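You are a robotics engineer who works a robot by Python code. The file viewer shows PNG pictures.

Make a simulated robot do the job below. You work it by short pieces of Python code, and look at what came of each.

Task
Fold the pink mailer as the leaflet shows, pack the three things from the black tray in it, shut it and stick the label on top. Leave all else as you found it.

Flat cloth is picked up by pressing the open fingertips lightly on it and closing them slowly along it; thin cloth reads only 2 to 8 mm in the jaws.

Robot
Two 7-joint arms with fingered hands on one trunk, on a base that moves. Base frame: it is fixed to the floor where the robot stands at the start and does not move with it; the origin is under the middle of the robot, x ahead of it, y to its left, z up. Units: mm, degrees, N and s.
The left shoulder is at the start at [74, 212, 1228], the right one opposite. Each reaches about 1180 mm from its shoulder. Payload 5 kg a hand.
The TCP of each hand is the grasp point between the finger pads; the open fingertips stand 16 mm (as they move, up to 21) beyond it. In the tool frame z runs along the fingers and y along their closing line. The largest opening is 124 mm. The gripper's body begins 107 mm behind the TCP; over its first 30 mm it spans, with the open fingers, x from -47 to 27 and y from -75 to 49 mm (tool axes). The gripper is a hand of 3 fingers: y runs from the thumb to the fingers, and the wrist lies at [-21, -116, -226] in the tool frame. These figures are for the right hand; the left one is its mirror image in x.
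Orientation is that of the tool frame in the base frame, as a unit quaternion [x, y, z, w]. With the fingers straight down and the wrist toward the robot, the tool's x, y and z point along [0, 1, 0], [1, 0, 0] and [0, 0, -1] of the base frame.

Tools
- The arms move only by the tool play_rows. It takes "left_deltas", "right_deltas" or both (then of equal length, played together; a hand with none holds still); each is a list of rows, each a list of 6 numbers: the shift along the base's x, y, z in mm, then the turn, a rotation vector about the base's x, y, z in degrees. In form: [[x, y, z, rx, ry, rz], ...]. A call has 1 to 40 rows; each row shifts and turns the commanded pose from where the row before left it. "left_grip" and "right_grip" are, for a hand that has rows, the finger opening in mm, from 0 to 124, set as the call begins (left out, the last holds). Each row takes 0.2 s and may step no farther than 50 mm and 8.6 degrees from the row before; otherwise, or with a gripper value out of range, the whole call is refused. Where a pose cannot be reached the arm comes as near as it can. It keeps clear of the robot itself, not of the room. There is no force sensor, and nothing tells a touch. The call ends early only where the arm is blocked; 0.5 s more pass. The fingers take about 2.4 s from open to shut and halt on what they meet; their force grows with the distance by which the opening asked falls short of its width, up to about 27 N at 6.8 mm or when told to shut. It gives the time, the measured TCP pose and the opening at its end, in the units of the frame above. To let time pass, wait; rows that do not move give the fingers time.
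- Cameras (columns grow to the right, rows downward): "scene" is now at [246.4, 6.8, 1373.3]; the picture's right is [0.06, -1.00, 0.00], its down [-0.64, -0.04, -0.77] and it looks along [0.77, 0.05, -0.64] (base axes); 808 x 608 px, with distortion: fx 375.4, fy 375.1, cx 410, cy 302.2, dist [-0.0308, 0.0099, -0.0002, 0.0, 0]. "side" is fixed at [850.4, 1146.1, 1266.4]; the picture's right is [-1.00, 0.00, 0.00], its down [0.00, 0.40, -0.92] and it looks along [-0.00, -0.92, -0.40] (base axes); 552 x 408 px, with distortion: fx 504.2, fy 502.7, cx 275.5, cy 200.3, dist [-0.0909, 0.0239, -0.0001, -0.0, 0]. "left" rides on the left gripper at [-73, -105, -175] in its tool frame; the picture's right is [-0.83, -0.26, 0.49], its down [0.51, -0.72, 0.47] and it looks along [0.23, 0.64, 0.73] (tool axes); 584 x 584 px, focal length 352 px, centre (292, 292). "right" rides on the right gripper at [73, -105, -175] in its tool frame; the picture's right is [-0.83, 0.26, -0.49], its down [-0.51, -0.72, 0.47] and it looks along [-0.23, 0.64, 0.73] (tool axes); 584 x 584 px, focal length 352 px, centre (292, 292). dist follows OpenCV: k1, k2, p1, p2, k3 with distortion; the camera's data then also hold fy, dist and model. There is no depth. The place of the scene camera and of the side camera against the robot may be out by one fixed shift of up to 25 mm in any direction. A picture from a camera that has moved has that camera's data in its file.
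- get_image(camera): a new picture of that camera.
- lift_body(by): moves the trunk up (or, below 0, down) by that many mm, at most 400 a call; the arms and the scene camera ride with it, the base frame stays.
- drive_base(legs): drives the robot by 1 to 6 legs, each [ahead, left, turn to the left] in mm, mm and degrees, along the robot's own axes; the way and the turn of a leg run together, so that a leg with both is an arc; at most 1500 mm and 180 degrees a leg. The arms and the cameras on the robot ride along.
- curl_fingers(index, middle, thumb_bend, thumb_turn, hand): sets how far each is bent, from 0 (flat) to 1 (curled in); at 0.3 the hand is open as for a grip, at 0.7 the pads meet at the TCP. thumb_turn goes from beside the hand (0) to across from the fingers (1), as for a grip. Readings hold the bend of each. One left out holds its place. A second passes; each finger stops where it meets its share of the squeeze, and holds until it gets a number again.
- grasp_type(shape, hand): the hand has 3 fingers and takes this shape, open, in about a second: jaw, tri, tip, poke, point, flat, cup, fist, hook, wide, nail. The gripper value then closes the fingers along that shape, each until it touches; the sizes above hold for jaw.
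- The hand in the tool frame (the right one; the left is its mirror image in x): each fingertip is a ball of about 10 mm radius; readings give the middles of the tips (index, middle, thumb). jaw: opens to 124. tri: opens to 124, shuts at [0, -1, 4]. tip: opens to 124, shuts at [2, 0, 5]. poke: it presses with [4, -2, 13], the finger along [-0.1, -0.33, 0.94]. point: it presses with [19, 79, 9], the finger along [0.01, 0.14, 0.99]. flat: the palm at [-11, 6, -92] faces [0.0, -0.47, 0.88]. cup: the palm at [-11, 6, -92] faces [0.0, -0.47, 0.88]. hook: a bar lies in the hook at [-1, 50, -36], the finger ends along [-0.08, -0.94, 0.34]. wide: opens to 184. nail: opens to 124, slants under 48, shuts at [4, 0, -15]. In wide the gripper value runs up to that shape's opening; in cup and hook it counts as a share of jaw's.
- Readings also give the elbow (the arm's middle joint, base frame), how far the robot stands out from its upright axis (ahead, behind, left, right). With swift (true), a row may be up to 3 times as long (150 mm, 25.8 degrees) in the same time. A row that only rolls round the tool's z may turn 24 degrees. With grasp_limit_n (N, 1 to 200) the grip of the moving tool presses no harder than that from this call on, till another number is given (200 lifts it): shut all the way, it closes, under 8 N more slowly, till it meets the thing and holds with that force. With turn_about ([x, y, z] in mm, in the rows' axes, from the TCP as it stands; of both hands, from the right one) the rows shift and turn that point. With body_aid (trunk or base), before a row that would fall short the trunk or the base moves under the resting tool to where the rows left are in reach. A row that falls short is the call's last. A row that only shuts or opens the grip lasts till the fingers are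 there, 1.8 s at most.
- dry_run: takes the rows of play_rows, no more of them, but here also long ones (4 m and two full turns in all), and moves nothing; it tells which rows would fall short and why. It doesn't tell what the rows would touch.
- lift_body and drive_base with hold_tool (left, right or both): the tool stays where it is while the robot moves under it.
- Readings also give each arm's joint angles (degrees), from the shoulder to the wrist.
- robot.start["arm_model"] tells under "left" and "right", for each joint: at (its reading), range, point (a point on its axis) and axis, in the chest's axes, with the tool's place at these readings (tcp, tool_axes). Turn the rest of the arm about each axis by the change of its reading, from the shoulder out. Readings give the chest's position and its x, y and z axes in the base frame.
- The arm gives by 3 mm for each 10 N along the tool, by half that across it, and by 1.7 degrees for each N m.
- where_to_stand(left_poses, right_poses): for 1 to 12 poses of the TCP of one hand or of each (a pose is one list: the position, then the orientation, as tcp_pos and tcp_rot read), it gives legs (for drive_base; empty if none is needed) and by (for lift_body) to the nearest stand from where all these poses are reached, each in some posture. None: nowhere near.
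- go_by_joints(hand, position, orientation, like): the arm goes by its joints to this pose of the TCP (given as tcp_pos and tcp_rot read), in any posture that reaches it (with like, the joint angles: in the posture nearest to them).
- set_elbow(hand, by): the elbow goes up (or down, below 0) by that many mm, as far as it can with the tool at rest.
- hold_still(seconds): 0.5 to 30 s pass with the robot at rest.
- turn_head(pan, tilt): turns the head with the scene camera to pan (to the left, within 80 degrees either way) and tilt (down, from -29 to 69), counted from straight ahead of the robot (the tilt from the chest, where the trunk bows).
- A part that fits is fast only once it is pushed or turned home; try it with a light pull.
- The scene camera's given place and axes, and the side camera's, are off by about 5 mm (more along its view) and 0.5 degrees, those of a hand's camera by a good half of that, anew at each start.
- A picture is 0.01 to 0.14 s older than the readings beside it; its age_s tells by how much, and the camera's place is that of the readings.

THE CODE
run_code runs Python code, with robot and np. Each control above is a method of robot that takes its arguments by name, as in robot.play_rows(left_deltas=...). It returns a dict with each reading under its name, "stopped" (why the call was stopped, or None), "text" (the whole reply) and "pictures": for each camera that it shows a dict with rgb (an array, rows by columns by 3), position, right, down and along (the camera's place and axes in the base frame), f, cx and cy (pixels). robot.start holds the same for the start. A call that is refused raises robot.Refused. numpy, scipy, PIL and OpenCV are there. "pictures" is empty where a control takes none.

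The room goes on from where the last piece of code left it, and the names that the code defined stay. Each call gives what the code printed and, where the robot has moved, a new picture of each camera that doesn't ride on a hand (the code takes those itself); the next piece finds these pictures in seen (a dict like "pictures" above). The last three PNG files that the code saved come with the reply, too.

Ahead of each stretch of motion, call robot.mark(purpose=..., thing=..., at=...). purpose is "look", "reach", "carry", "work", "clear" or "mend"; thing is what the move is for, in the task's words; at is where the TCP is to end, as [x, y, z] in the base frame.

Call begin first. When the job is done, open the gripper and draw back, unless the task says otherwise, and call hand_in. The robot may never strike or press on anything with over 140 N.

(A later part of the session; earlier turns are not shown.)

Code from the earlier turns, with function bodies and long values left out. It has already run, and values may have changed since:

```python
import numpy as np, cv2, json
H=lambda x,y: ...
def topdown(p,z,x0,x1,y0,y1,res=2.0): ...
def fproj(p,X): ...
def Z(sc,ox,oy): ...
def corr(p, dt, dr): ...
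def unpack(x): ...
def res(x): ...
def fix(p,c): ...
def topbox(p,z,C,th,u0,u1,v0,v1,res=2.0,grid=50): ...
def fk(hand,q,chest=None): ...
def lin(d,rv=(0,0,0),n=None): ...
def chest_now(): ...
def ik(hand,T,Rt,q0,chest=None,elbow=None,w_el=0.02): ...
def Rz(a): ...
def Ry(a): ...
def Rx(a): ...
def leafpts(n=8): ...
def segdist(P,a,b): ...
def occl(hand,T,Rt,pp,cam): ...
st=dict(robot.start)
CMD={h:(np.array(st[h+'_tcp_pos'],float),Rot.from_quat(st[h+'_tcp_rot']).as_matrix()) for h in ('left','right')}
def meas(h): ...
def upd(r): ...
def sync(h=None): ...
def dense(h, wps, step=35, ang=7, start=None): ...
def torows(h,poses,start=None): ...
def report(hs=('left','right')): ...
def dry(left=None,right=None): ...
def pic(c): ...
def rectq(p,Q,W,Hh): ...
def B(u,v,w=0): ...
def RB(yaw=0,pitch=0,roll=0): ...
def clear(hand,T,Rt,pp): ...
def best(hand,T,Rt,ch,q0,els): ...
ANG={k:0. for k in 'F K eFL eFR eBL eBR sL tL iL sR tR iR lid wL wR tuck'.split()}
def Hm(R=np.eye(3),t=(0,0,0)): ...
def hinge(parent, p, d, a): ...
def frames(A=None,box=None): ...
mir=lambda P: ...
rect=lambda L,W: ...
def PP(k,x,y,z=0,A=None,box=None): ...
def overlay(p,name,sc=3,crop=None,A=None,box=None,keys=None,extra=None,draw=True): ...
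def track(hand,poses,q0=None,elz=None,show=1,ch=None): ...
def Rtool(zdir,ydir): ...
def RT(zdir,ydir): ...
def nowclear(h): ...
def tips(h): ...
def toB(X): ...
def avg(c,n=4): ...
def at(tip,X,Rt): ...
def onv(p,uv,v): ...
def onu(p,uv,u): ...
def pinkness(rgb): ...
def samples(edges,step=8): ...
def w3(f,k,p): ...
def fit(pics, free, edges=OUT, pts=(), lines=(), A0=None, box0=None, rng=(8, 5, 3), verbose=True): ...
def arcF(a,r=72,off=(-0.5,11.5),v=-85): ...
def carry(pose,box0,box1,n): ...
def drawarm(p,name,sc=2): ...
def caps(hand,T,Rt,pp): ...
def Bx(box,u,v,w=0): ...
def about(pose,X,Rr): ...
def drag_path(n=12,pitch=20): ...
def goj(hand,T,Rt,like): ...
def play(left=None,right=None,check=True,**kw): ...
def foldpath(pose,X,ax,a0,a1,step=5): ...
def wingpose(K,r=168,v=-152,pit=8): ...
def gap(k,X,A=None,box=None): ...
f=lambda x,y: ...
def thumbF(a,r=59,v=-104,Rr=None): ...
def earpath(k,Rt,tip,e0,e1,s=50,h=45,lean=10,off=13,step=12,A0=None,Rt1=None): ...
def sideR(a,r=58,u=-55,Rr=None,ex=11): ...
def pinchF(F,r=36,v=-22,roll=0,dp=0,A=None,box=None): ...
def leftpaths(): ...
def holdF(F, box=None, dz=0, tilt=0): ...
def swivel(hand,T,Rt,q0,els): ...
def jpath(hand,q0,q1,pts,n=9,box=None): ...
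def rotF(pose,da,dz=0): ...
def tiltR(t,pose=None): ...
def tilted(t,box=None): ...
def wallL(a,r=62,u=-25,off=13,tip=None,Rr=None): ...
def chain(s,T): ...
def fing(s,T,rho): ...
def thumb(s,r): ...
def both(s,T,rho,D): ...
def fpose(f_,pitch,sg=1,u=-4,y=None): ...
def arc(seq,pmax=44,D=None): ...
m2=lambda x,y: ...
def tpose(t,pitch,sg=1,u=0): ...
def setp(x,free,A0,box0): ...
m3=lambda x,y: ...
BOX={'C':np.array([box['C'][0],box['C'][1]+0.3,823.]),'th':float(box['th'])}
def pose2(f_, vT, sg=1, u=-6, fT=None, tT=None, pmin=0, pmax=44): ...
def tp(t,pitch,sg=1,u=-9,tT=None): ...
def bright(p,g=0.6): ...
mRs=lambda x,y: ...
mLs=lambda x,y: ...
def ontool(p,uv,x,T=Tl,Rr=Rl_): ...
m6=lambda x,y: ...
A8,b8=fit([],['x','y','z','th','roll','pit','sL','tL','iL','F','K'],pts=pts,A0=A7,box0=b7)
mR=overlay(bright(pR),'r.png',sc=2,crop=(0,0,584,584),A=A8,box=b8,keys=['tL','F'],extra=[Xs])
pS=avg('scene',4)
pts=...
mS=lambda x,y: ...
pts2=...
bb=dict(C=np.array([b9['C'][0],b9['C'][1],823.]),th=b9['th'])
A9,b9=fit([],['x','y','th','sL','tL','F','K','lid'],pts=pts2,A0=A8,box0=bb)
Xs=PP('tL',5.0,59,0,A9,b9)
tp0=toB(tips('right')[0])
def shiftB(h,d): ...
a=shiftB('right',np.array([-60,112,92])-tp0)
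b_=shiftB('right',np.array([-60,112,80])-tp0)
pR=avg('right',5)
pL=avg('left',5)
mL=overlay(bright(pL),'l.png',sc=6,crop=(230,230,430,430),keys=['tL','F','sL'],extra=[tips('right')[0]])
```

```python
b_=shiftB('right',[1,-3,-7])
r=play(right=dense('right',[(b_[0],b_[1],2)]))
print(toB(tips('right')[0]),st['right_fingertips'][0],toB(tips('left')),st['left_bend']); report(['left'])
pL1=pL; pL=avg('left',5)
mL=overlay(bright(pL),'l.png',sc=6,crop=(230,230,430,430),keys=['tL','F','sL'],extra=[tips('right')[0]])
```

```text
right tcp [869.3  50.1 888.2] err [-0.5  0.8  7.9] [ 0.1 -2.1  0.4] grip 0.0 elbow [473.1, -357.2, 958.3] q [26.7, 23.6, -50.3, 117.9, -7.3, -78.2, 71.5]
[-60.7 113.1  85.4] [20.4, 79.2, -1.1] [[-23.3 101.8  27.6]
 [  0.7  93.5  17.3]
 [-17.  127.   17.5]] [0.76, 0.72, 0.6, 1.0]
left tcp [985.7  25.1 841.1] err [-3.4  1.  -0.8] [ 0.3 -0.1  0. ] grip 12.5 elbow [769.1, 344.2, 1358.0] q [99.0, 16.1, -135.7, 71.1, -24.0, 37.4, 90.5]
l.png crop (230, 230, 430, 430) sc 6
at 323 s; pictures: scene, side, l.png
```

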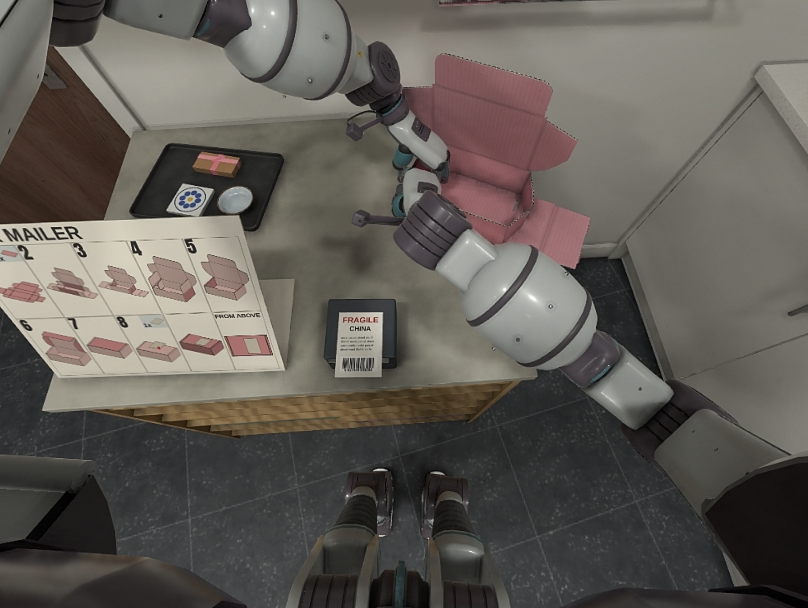

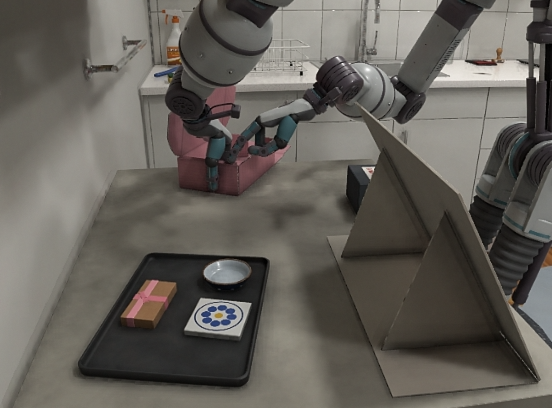

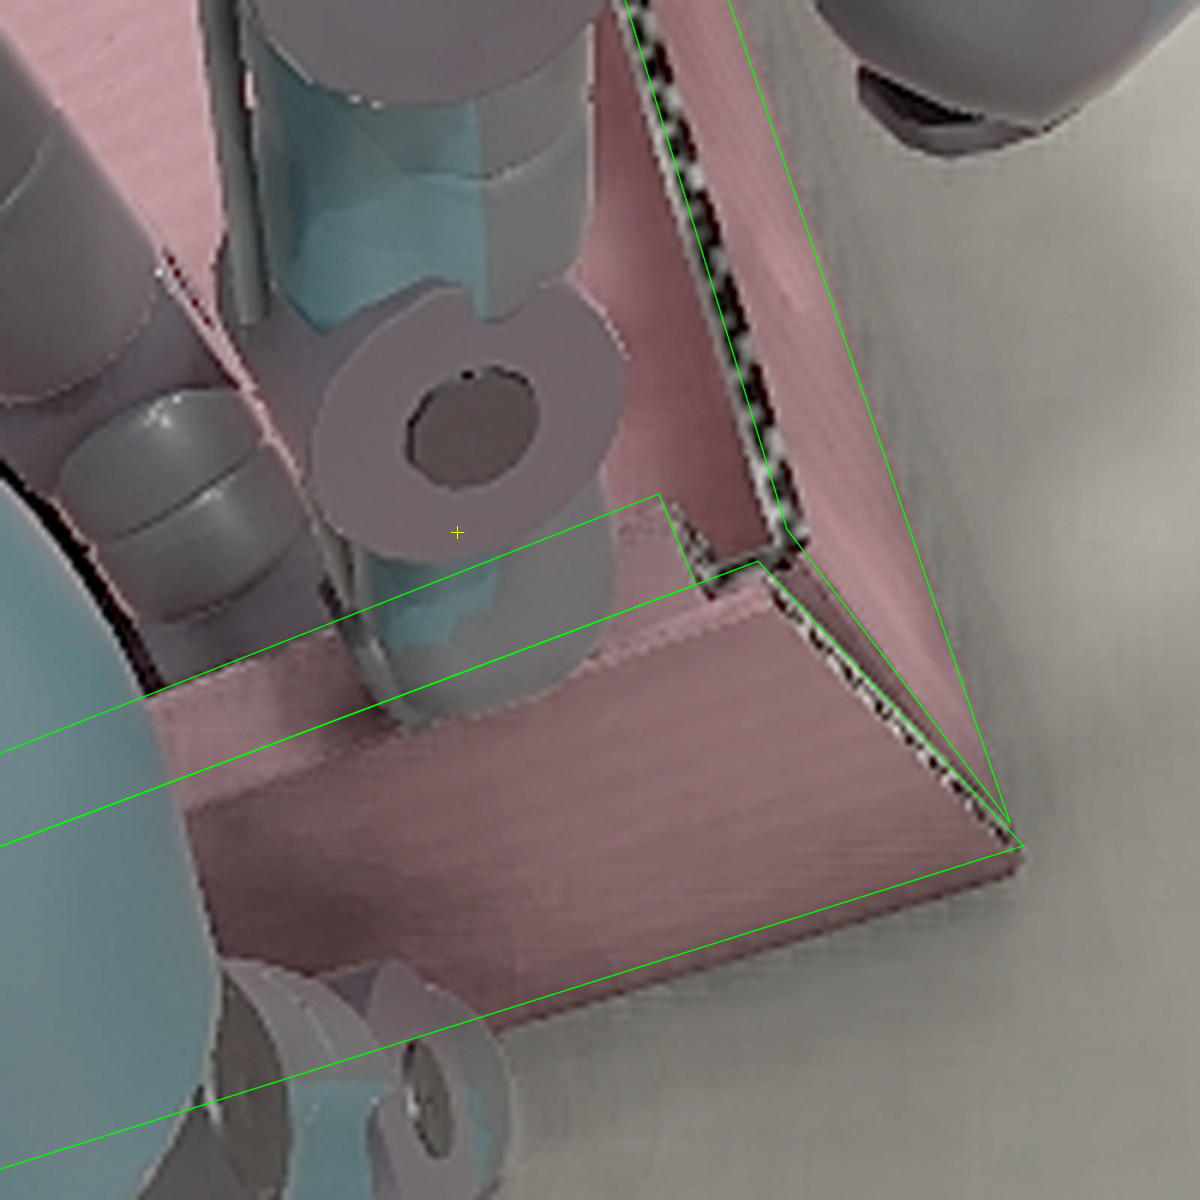

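```python
robot.mark(purpose='clear',thing='left inner wall of the mailer',at=[float(x) for x in CMD['left'][0]])
r=upd(robot.curl_fingers(index=.57,middle=.57,hand='left')); print(st['left_bend'],toB(tips('left')),toB(tips('right')[0]))
pL1=avg('left',4)
mL=overlay(bright(pL1),'l1.png',sc=6,crop=(230,230,430,430),keys=['tL','F','sL'],extra=[tips('right')[0]])
```

```text
[0.58, 0.55, 0.58, 1.0] [[-12.   69.   14.5]
 [  6.1  68.8  10.3]
 [-16.5 128.7  17.4]] [-60.6 114.   84. ]
l1.png crop (230, 230, 430, 430) sc 6
at 325 s; pictures: scene, side, l1.png
```

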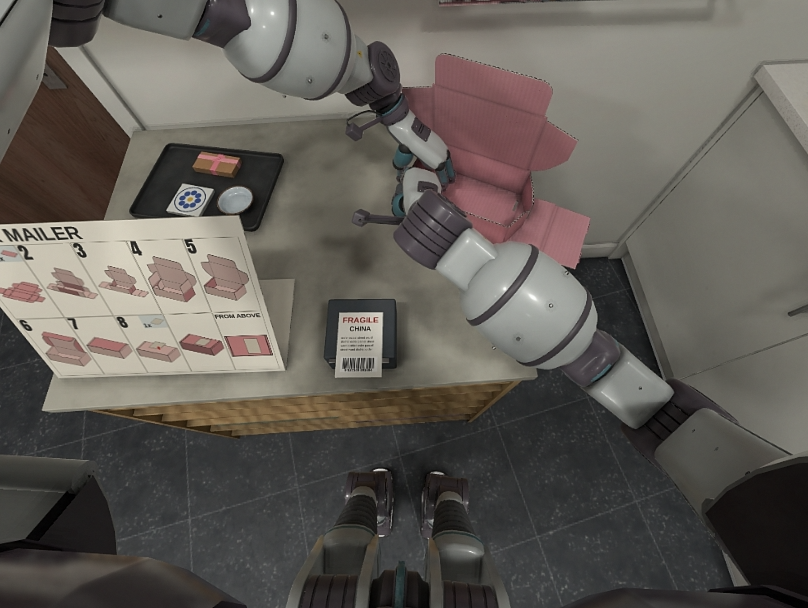

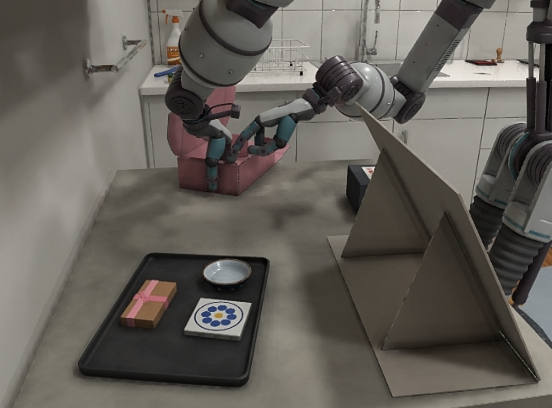

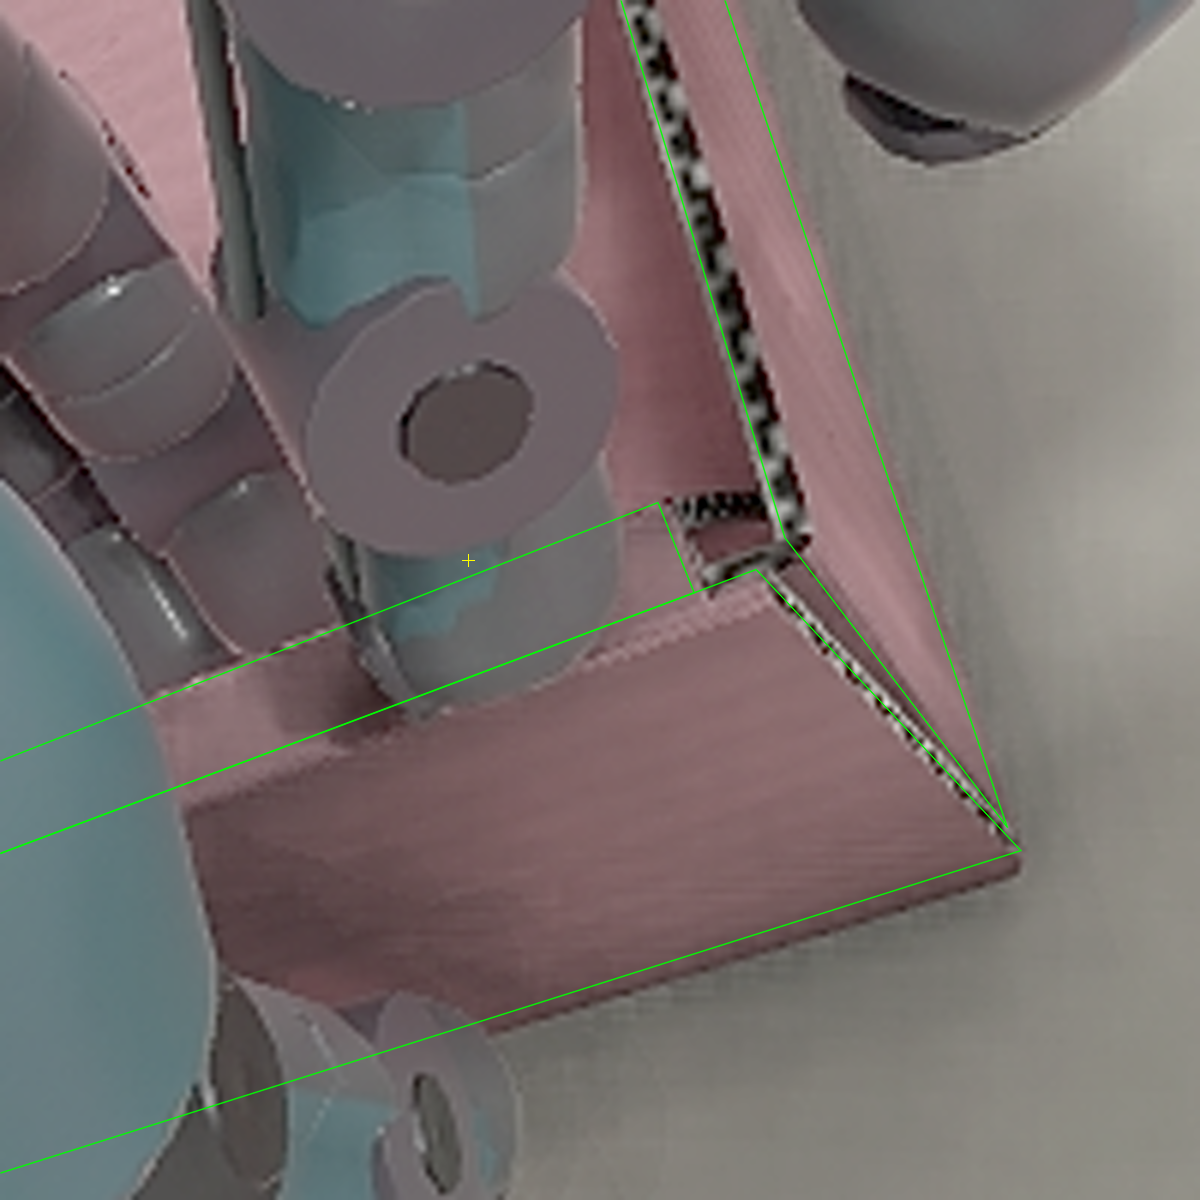

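```python
robot.mark(purpose='work',thing='left inner wall, tabs into the slots',at=[float(x) for x in CMD['left'][0]])
r=upd(robot.curl_fingers(index=.8,middle=.8,hand='left')); print(st['left_bend'],toB(tips('left')),toB(tips('right')[0]))
r=upd(robot.hold_still(seconds=0.6)); print(st['left_bend'],toB(tips('left')),toB(tips('right')[0])); report()
pL1=avg('left',4)
mL=overlay(bright(pL1),'l1.png',sc=6,crop=(230,230,430,430),keys=['tL','F','sL'],extra=[tips('right')[0]])
```

```text
[0.78, 0.76, 0.6, 1.0] [[-23.1 101.   31.2]
 [ -1.   99.7  28.7]
 [-15.  127.7  18. ]] [-60.5 114.   83.8]
[0.78, 0.76, 0.6, 1.0] [[-22.3 102.   30.7]
 [ -1.  100.1  28.8]
 [-15.1 128.   18.1]] [-60.5 114.   83.6]
left tcp [986.8  22.9 841.8] err [-2.3 -1.2 -0.1] [ 0.3 -0.1  0. ] grip 15.3 elbow [771.1, 339.1, 1357.1] q [99.0, 16.0, -135.6, 71.1, -24.0, 37.4, 90.5]
right tcp [870.9  51.8 887.9] err [1.1 2.5 7.6] [ 0.1 -2.   0.8] grip 119.0 elbow [476.6, -362.7, 958.4] q [26.9, 23.6, -50.3, 117.9, -7.1, -78.2, 71.3]
l1.png crop (230, 230, 430, 430) sc 6
at 327 s; pictures: scene, side, l1.png
```

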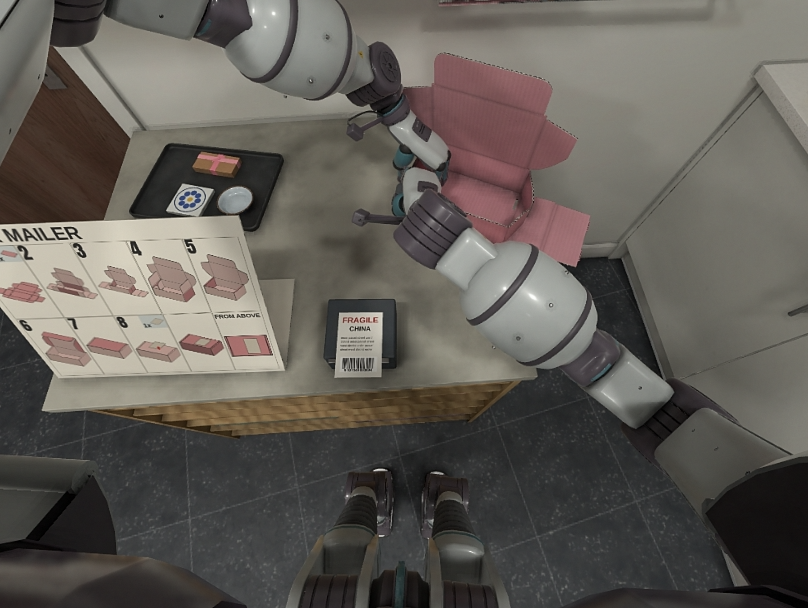

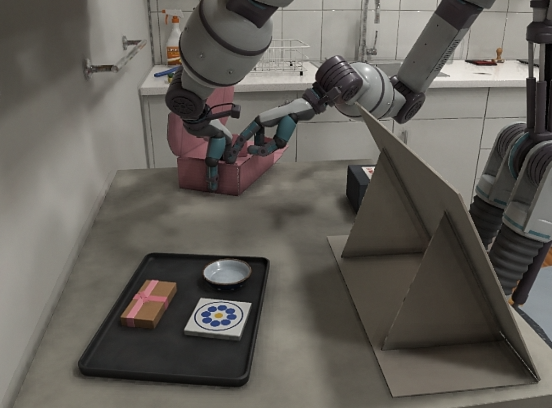

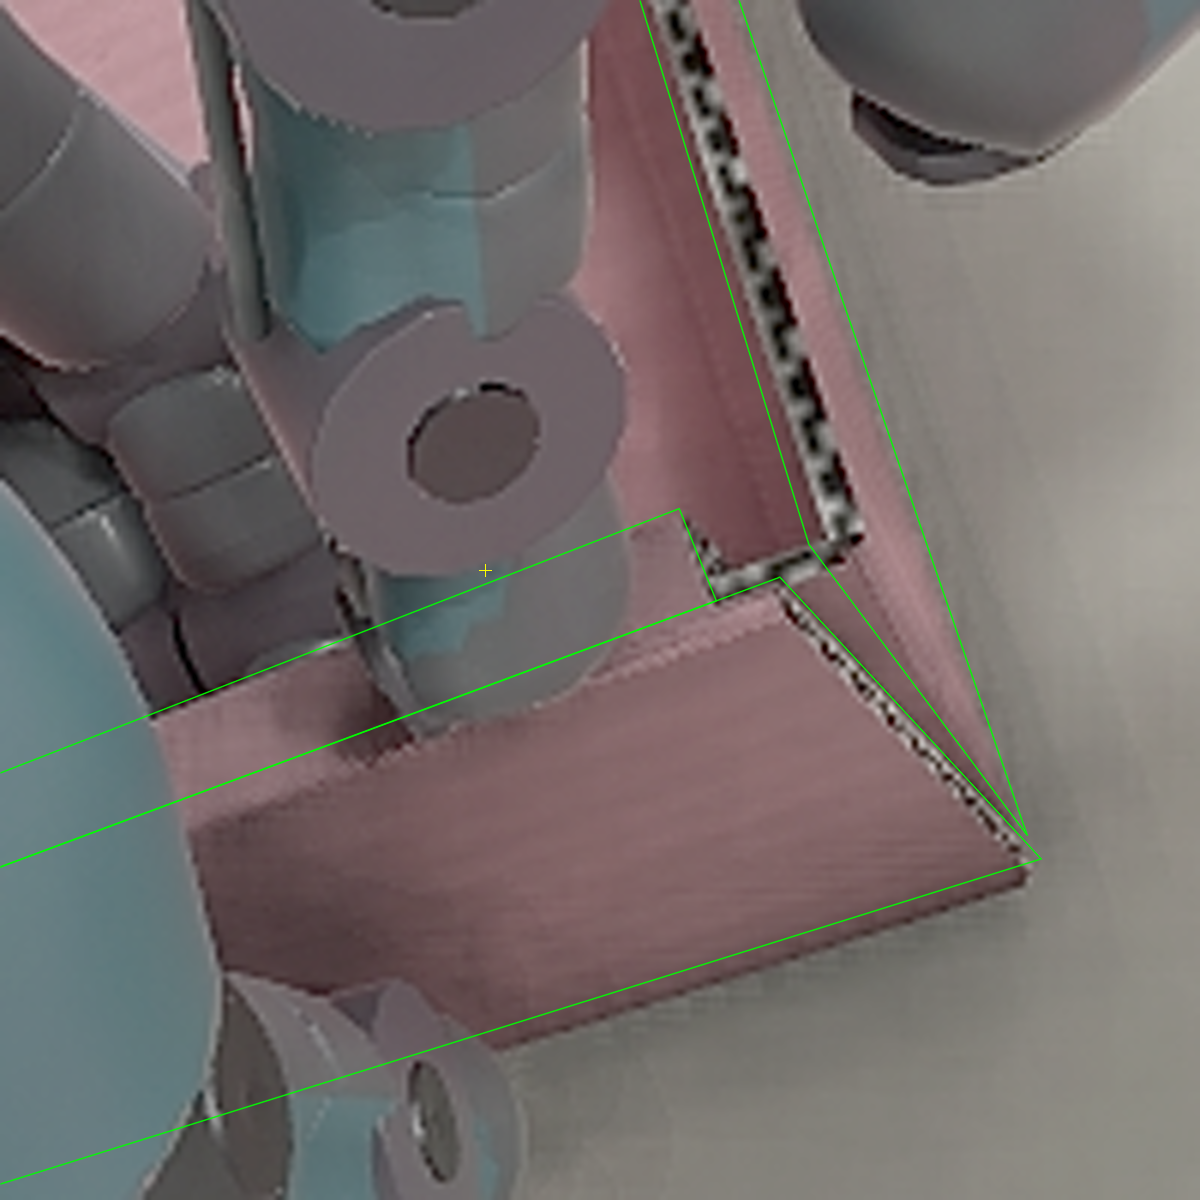

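```python
robot.mark(purpose='clear',thing='left inner wall of the mailer',at=[float(x) for x in CMD['left'][0]])
r=upd(robot.curl_fingers(index=.64,middle=.64,hand='left')); print(st['left_bend'],toB(tips('left')),toB(tips('right')[0]))
pL1=avg('left',4)
mL=overlay(bright(pL1),'l1.png',sc=6,crop=(230,230,430,430),keys=['tL','F','sL'],extra=[tips('right')[0]])
```

```text
[0.68, 0.64, 0.6, 1.0] [[-22.1  82.   16.5]
 [  2.5  84.1  14.5]
 [-18.6 130.6  19.2]] [-60.9 112.3  83.1]
l1.png crop (230, 230, 430, 430) sc 6
at 328 s; pictures: scene, side, l1.png
```

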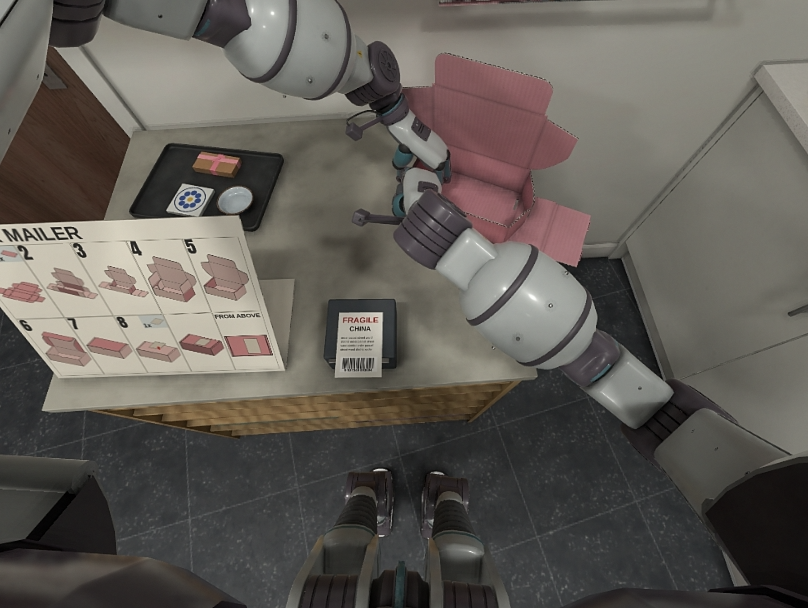

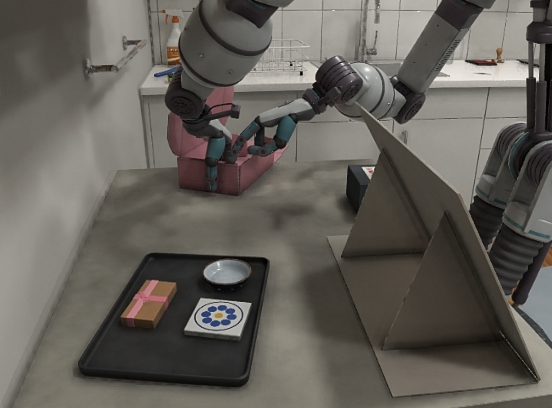

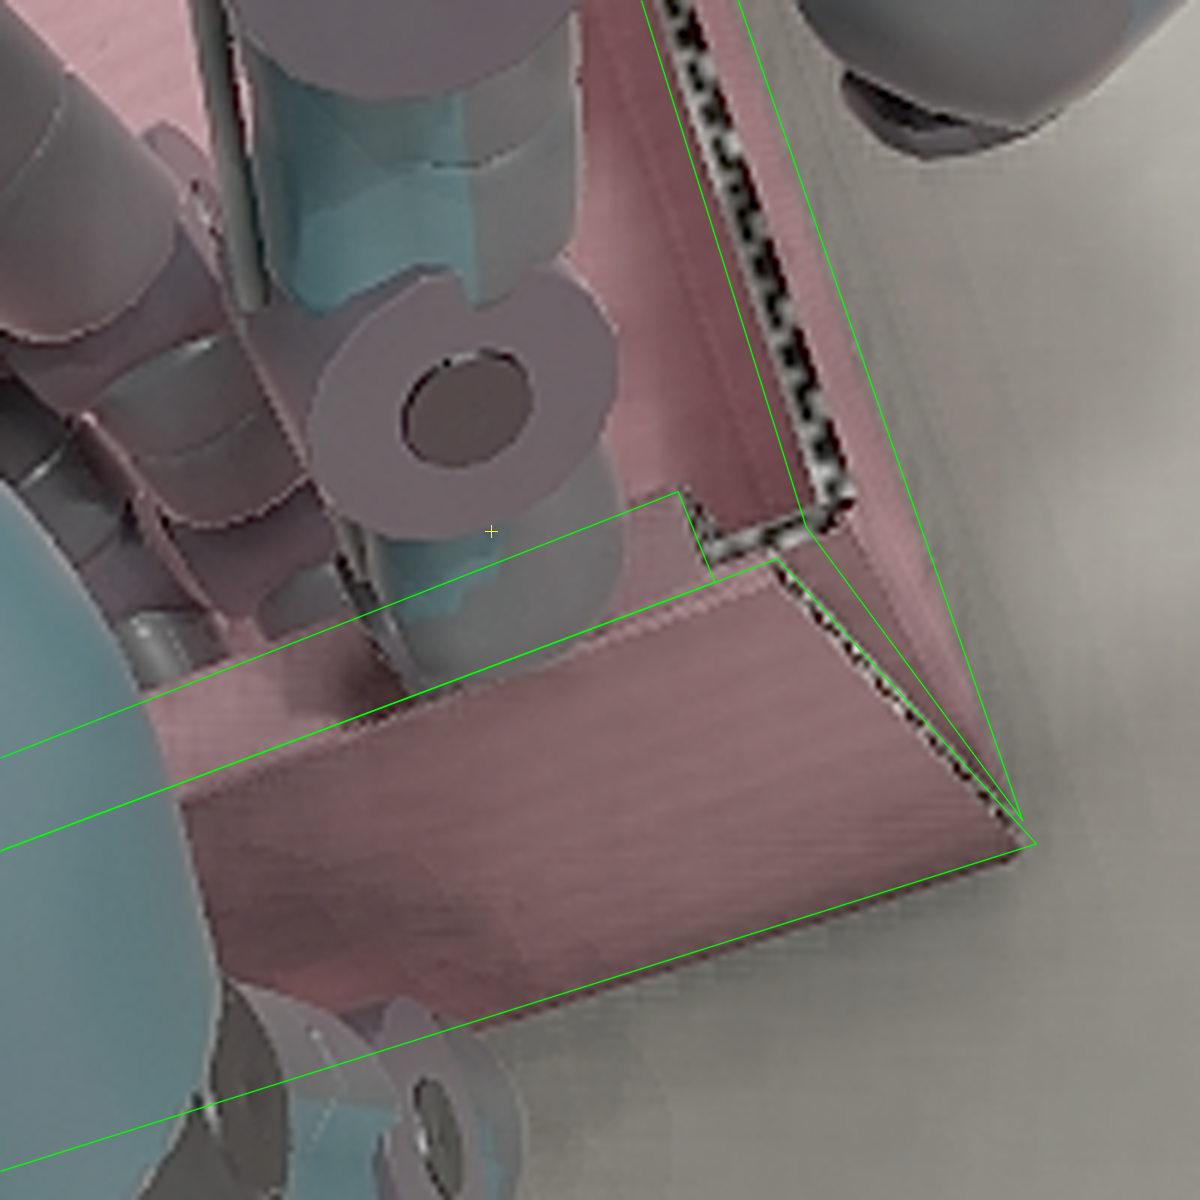

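```python
b_=shiftB('right',[0,0,22])
robot.mark(purpose='clear',thing='top of the left side wall',at=[float(x) for x in b_[0]])
r=play(right=dense('right',[(shiftB('right',[0,0,12])[0],b_[1],3),(b_[0],b_[1],10)]))
print(st['left_bend'],toB(tips('left')),toB(tips('right')[0]))
pL1=avg('left',4)
mL=overlay(bright(pL1),'l1.png',sc=6,crop=(230,230,430,430),keys=['tL','F','sL'],extra=[tips('right')[0]])
```

```text
right tcp [869.9  48.  902.7] err [ 0.1 -1.3  0.4] [-0.1 -0.3 -0. ] grip 119.0 elbow [486.0, -356.7, 962.0] q [28.3, 23.3, -49.7, 119.2, -4.6, -81.9, 70.8]
[0.64, 0.64, 0.6, 1.0] [[-18.7  79.1  13.6]
 [  5.3  82.3  14.2]
 [-16.9 129.3  18.8]] [-62.8 107.9  93.9]
l1.png crop (230, 230, 430, 430) sc 6
at 329 s; pictures: scene, side, l1.png
```

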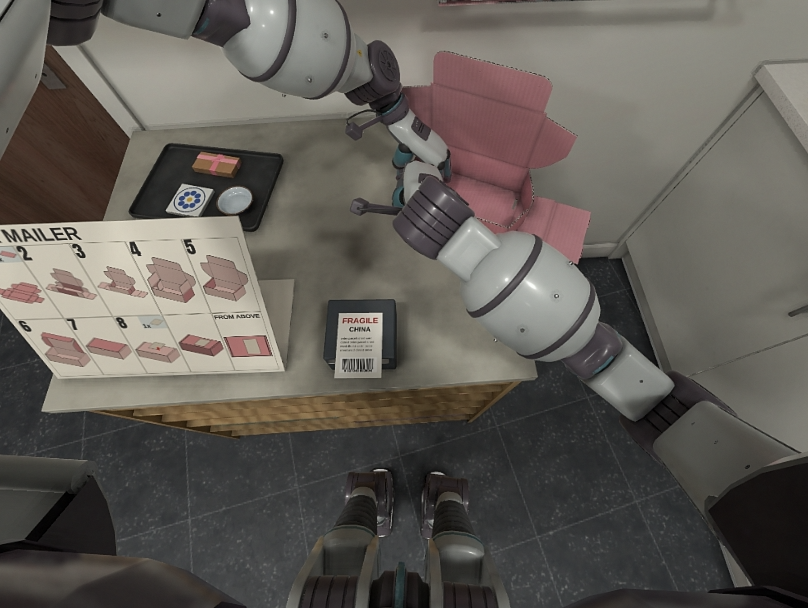

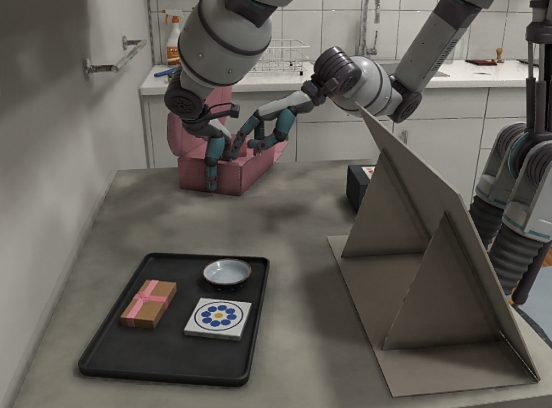

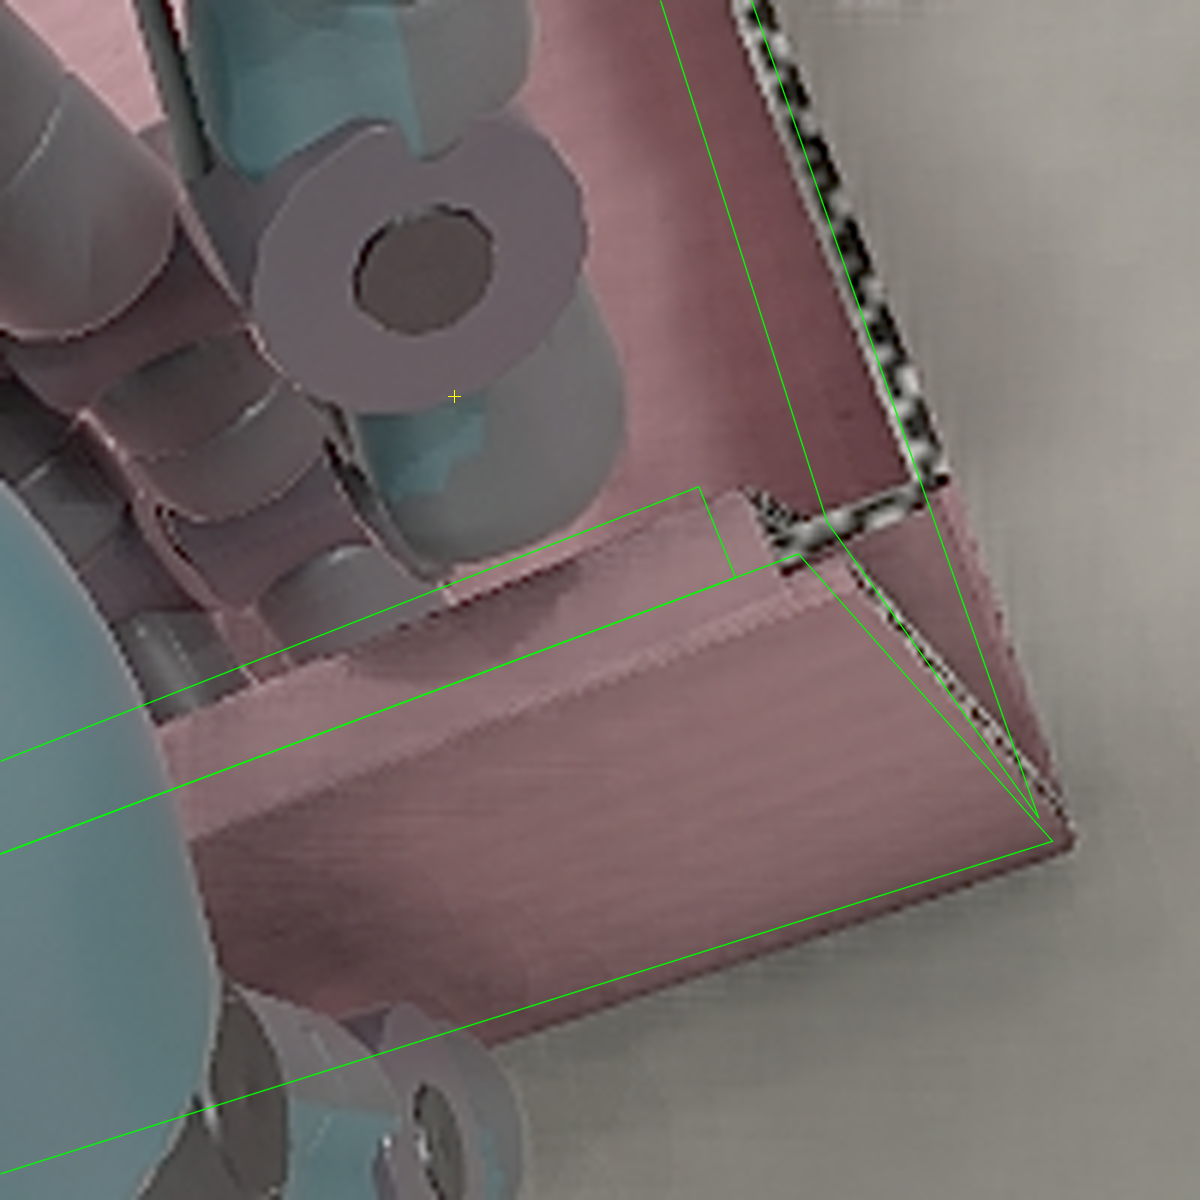

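```python
pR=avg('right',5); pS=avg('scene',5); pD=avg('side',6); pL=pL1
mR=overlay(bright(pR),'r.png',sc=4,crop=(200,180,450,450),keys=['tL','F','sL'],draw=False)
mS=overlay(bright(pS,.7),'s.png',sc=10,crop=(380,110,500,230),draw=False)
mD=overlay(bright(pD,.7),'d.png',sc=10,crop=(165,110,275,210),draw=False)
```

```text
r.png crop (200, 180, 450, 450) sc 4
s.png crop (380, 110, 500, 230) sc 10
d.png crop (165, 110, 275, 210) sc 10
at 329 s; pictures: r.png, s.png, d.png
```

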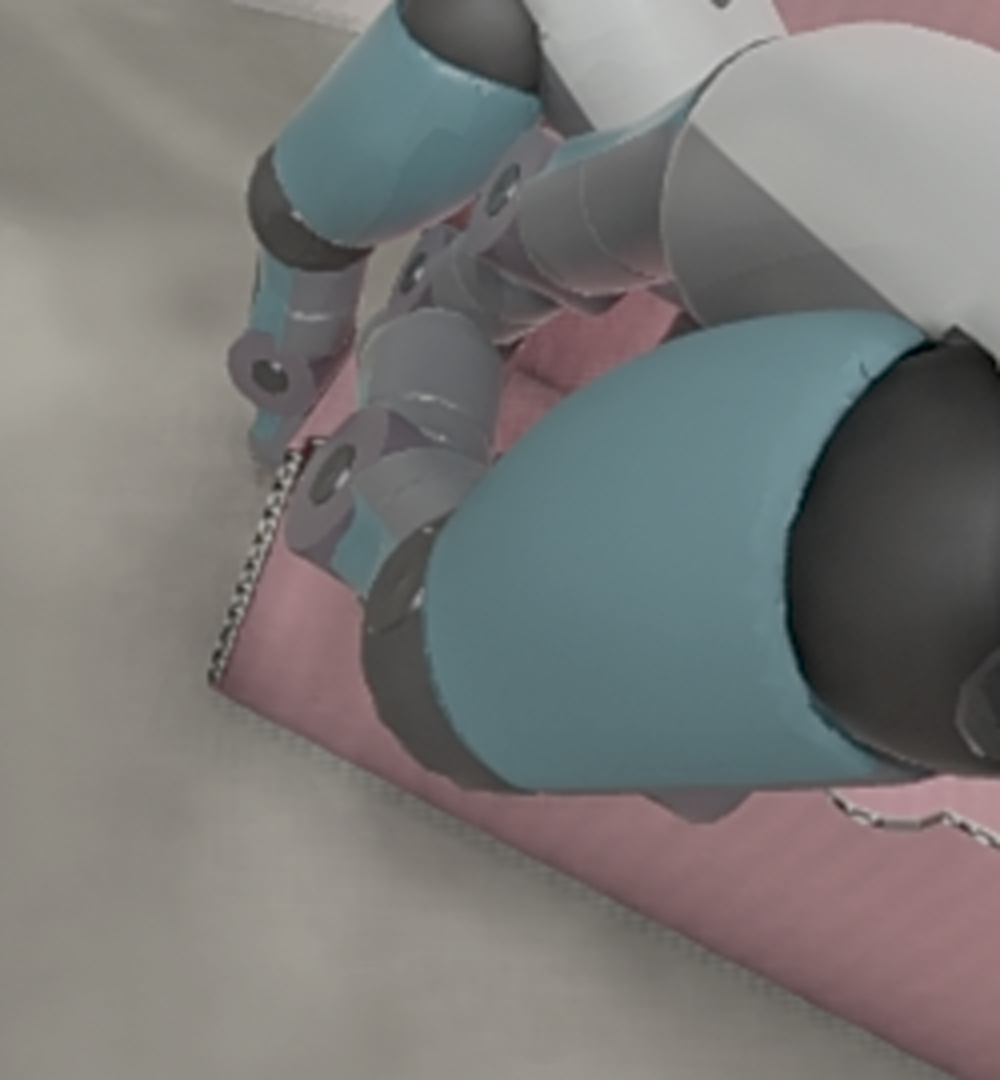

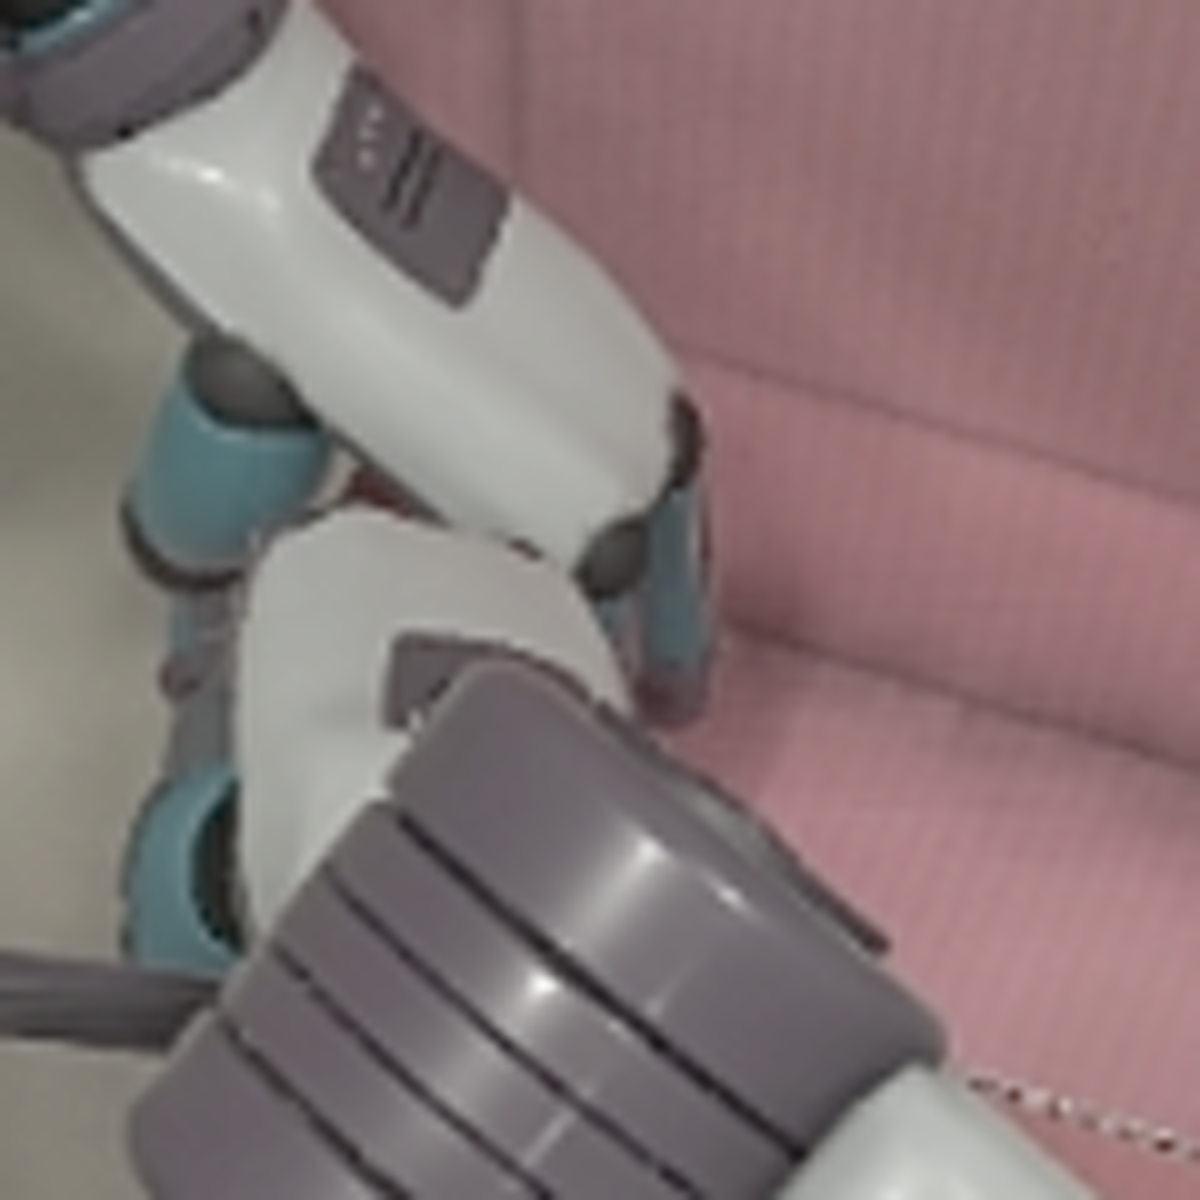

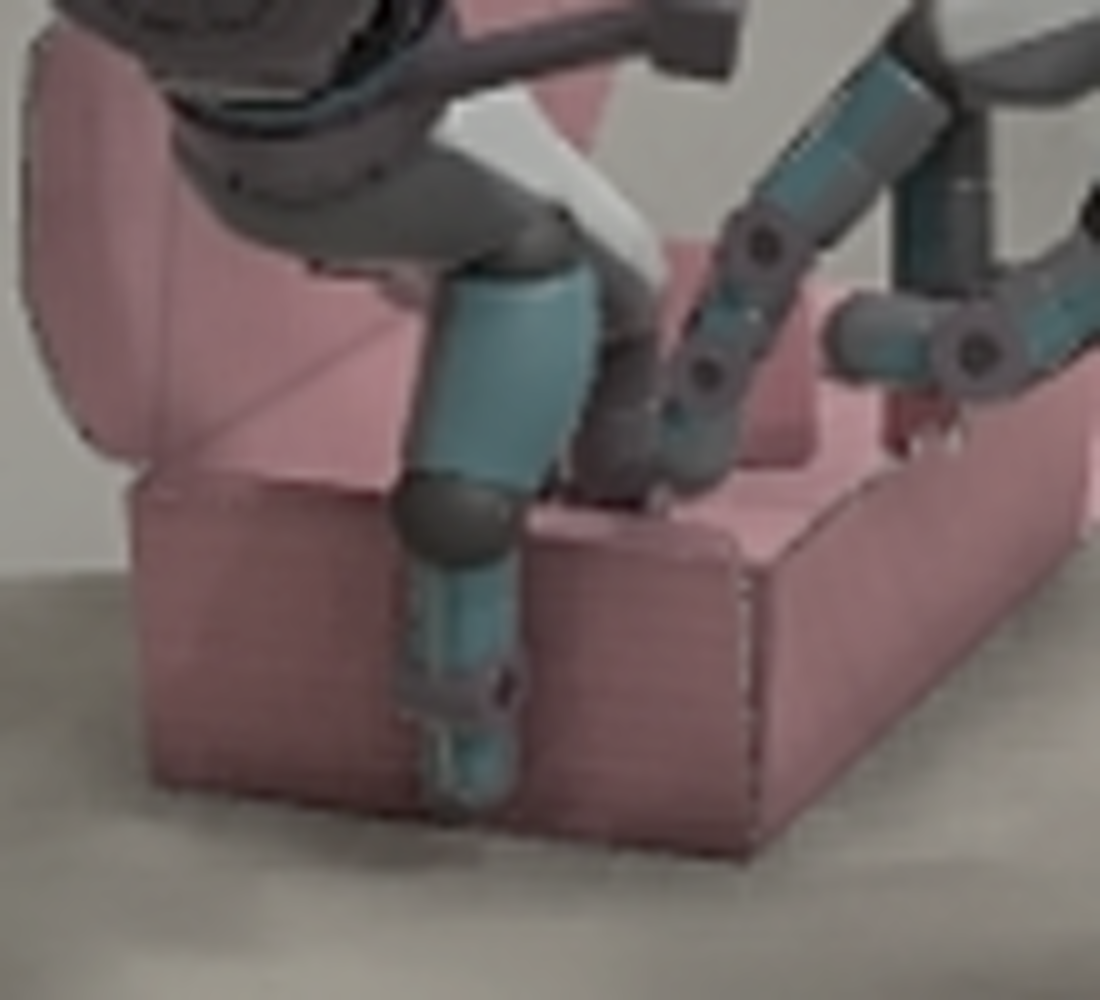

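```python
mL=lambda x,y:(230+(x+.5)/6-.5,230+(y+.5)/6-.5)
pS=avg('scene',4)
pts=[(pL,'sL',(0,77.5),mL(1072,840)),(pL,'sL',(76,77.5),mL(845,566)),(pL,'F',(74.5,-116),mL(935,485)),(pL,'iL',(0,73),mL(742,488)),(pL,'tL',(0,73),mL(780,572)),
(pR,'sL',(0,77.5),mR(213,684)),(pR,'sL',(76,77.5),mR(297,450))]
A9,b9=fit([],['x','y','sL','tL','F'],pts=pts,A0=ANG,box0=BOX)
A9,b9=fit([pS],['x','y','th','sL','tL','F','lid','K'],pts=pts,A0=A9,box0=b9,edges={'tuck':[(0,1),(3,4),(6,7)],'wR':[(3,4),(4,5),(5,6)]})
print(gap('floor',tips('left'),A9,b9),gap('floor',tips('right'),A9,b9)[0]); print([gap('floor',[PP(k,0,60,0,A9,b9)],A9,b9) for k in ('tL','iL')])
overlay(bright(pS,.8),'s.png',sc=4,crop=(350,30,620,280),A=A9,box=b9)
overlay(bright(pL),'l.png',sc=6,crop=(230,230,430,430),A=A9,box=b9,keys=['tL','F','sL'])
```

```text
pose [962.9 -71.5 823. ] -20.51 {'sL': 89.8, 'tL': 44.1, 'F': 84.5} rms 0.21 []
pose [967.  -70.3 823. ] -18.81 {'sL': 90.0, 'tL': 44.6, 'F': 84.5, 'lid': 9.4, 'K': 89.2} rms 0.19 [50]
[[-16.9  76.8  13.6]
 [  7.2  79.3  14.2]
 [-13.6 126.9  18.8]] [-60.1 106.9  93.9]
[array([[-60. , 118.5,  76. ]]), array([[-60. , 113.9,  80.6]])]
s.png crop (350, 30, 620, 280) sc 4
l.png crop (230, 230, 430, 430) sc 6
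at 329 s; pictures: s.png, l.png
```

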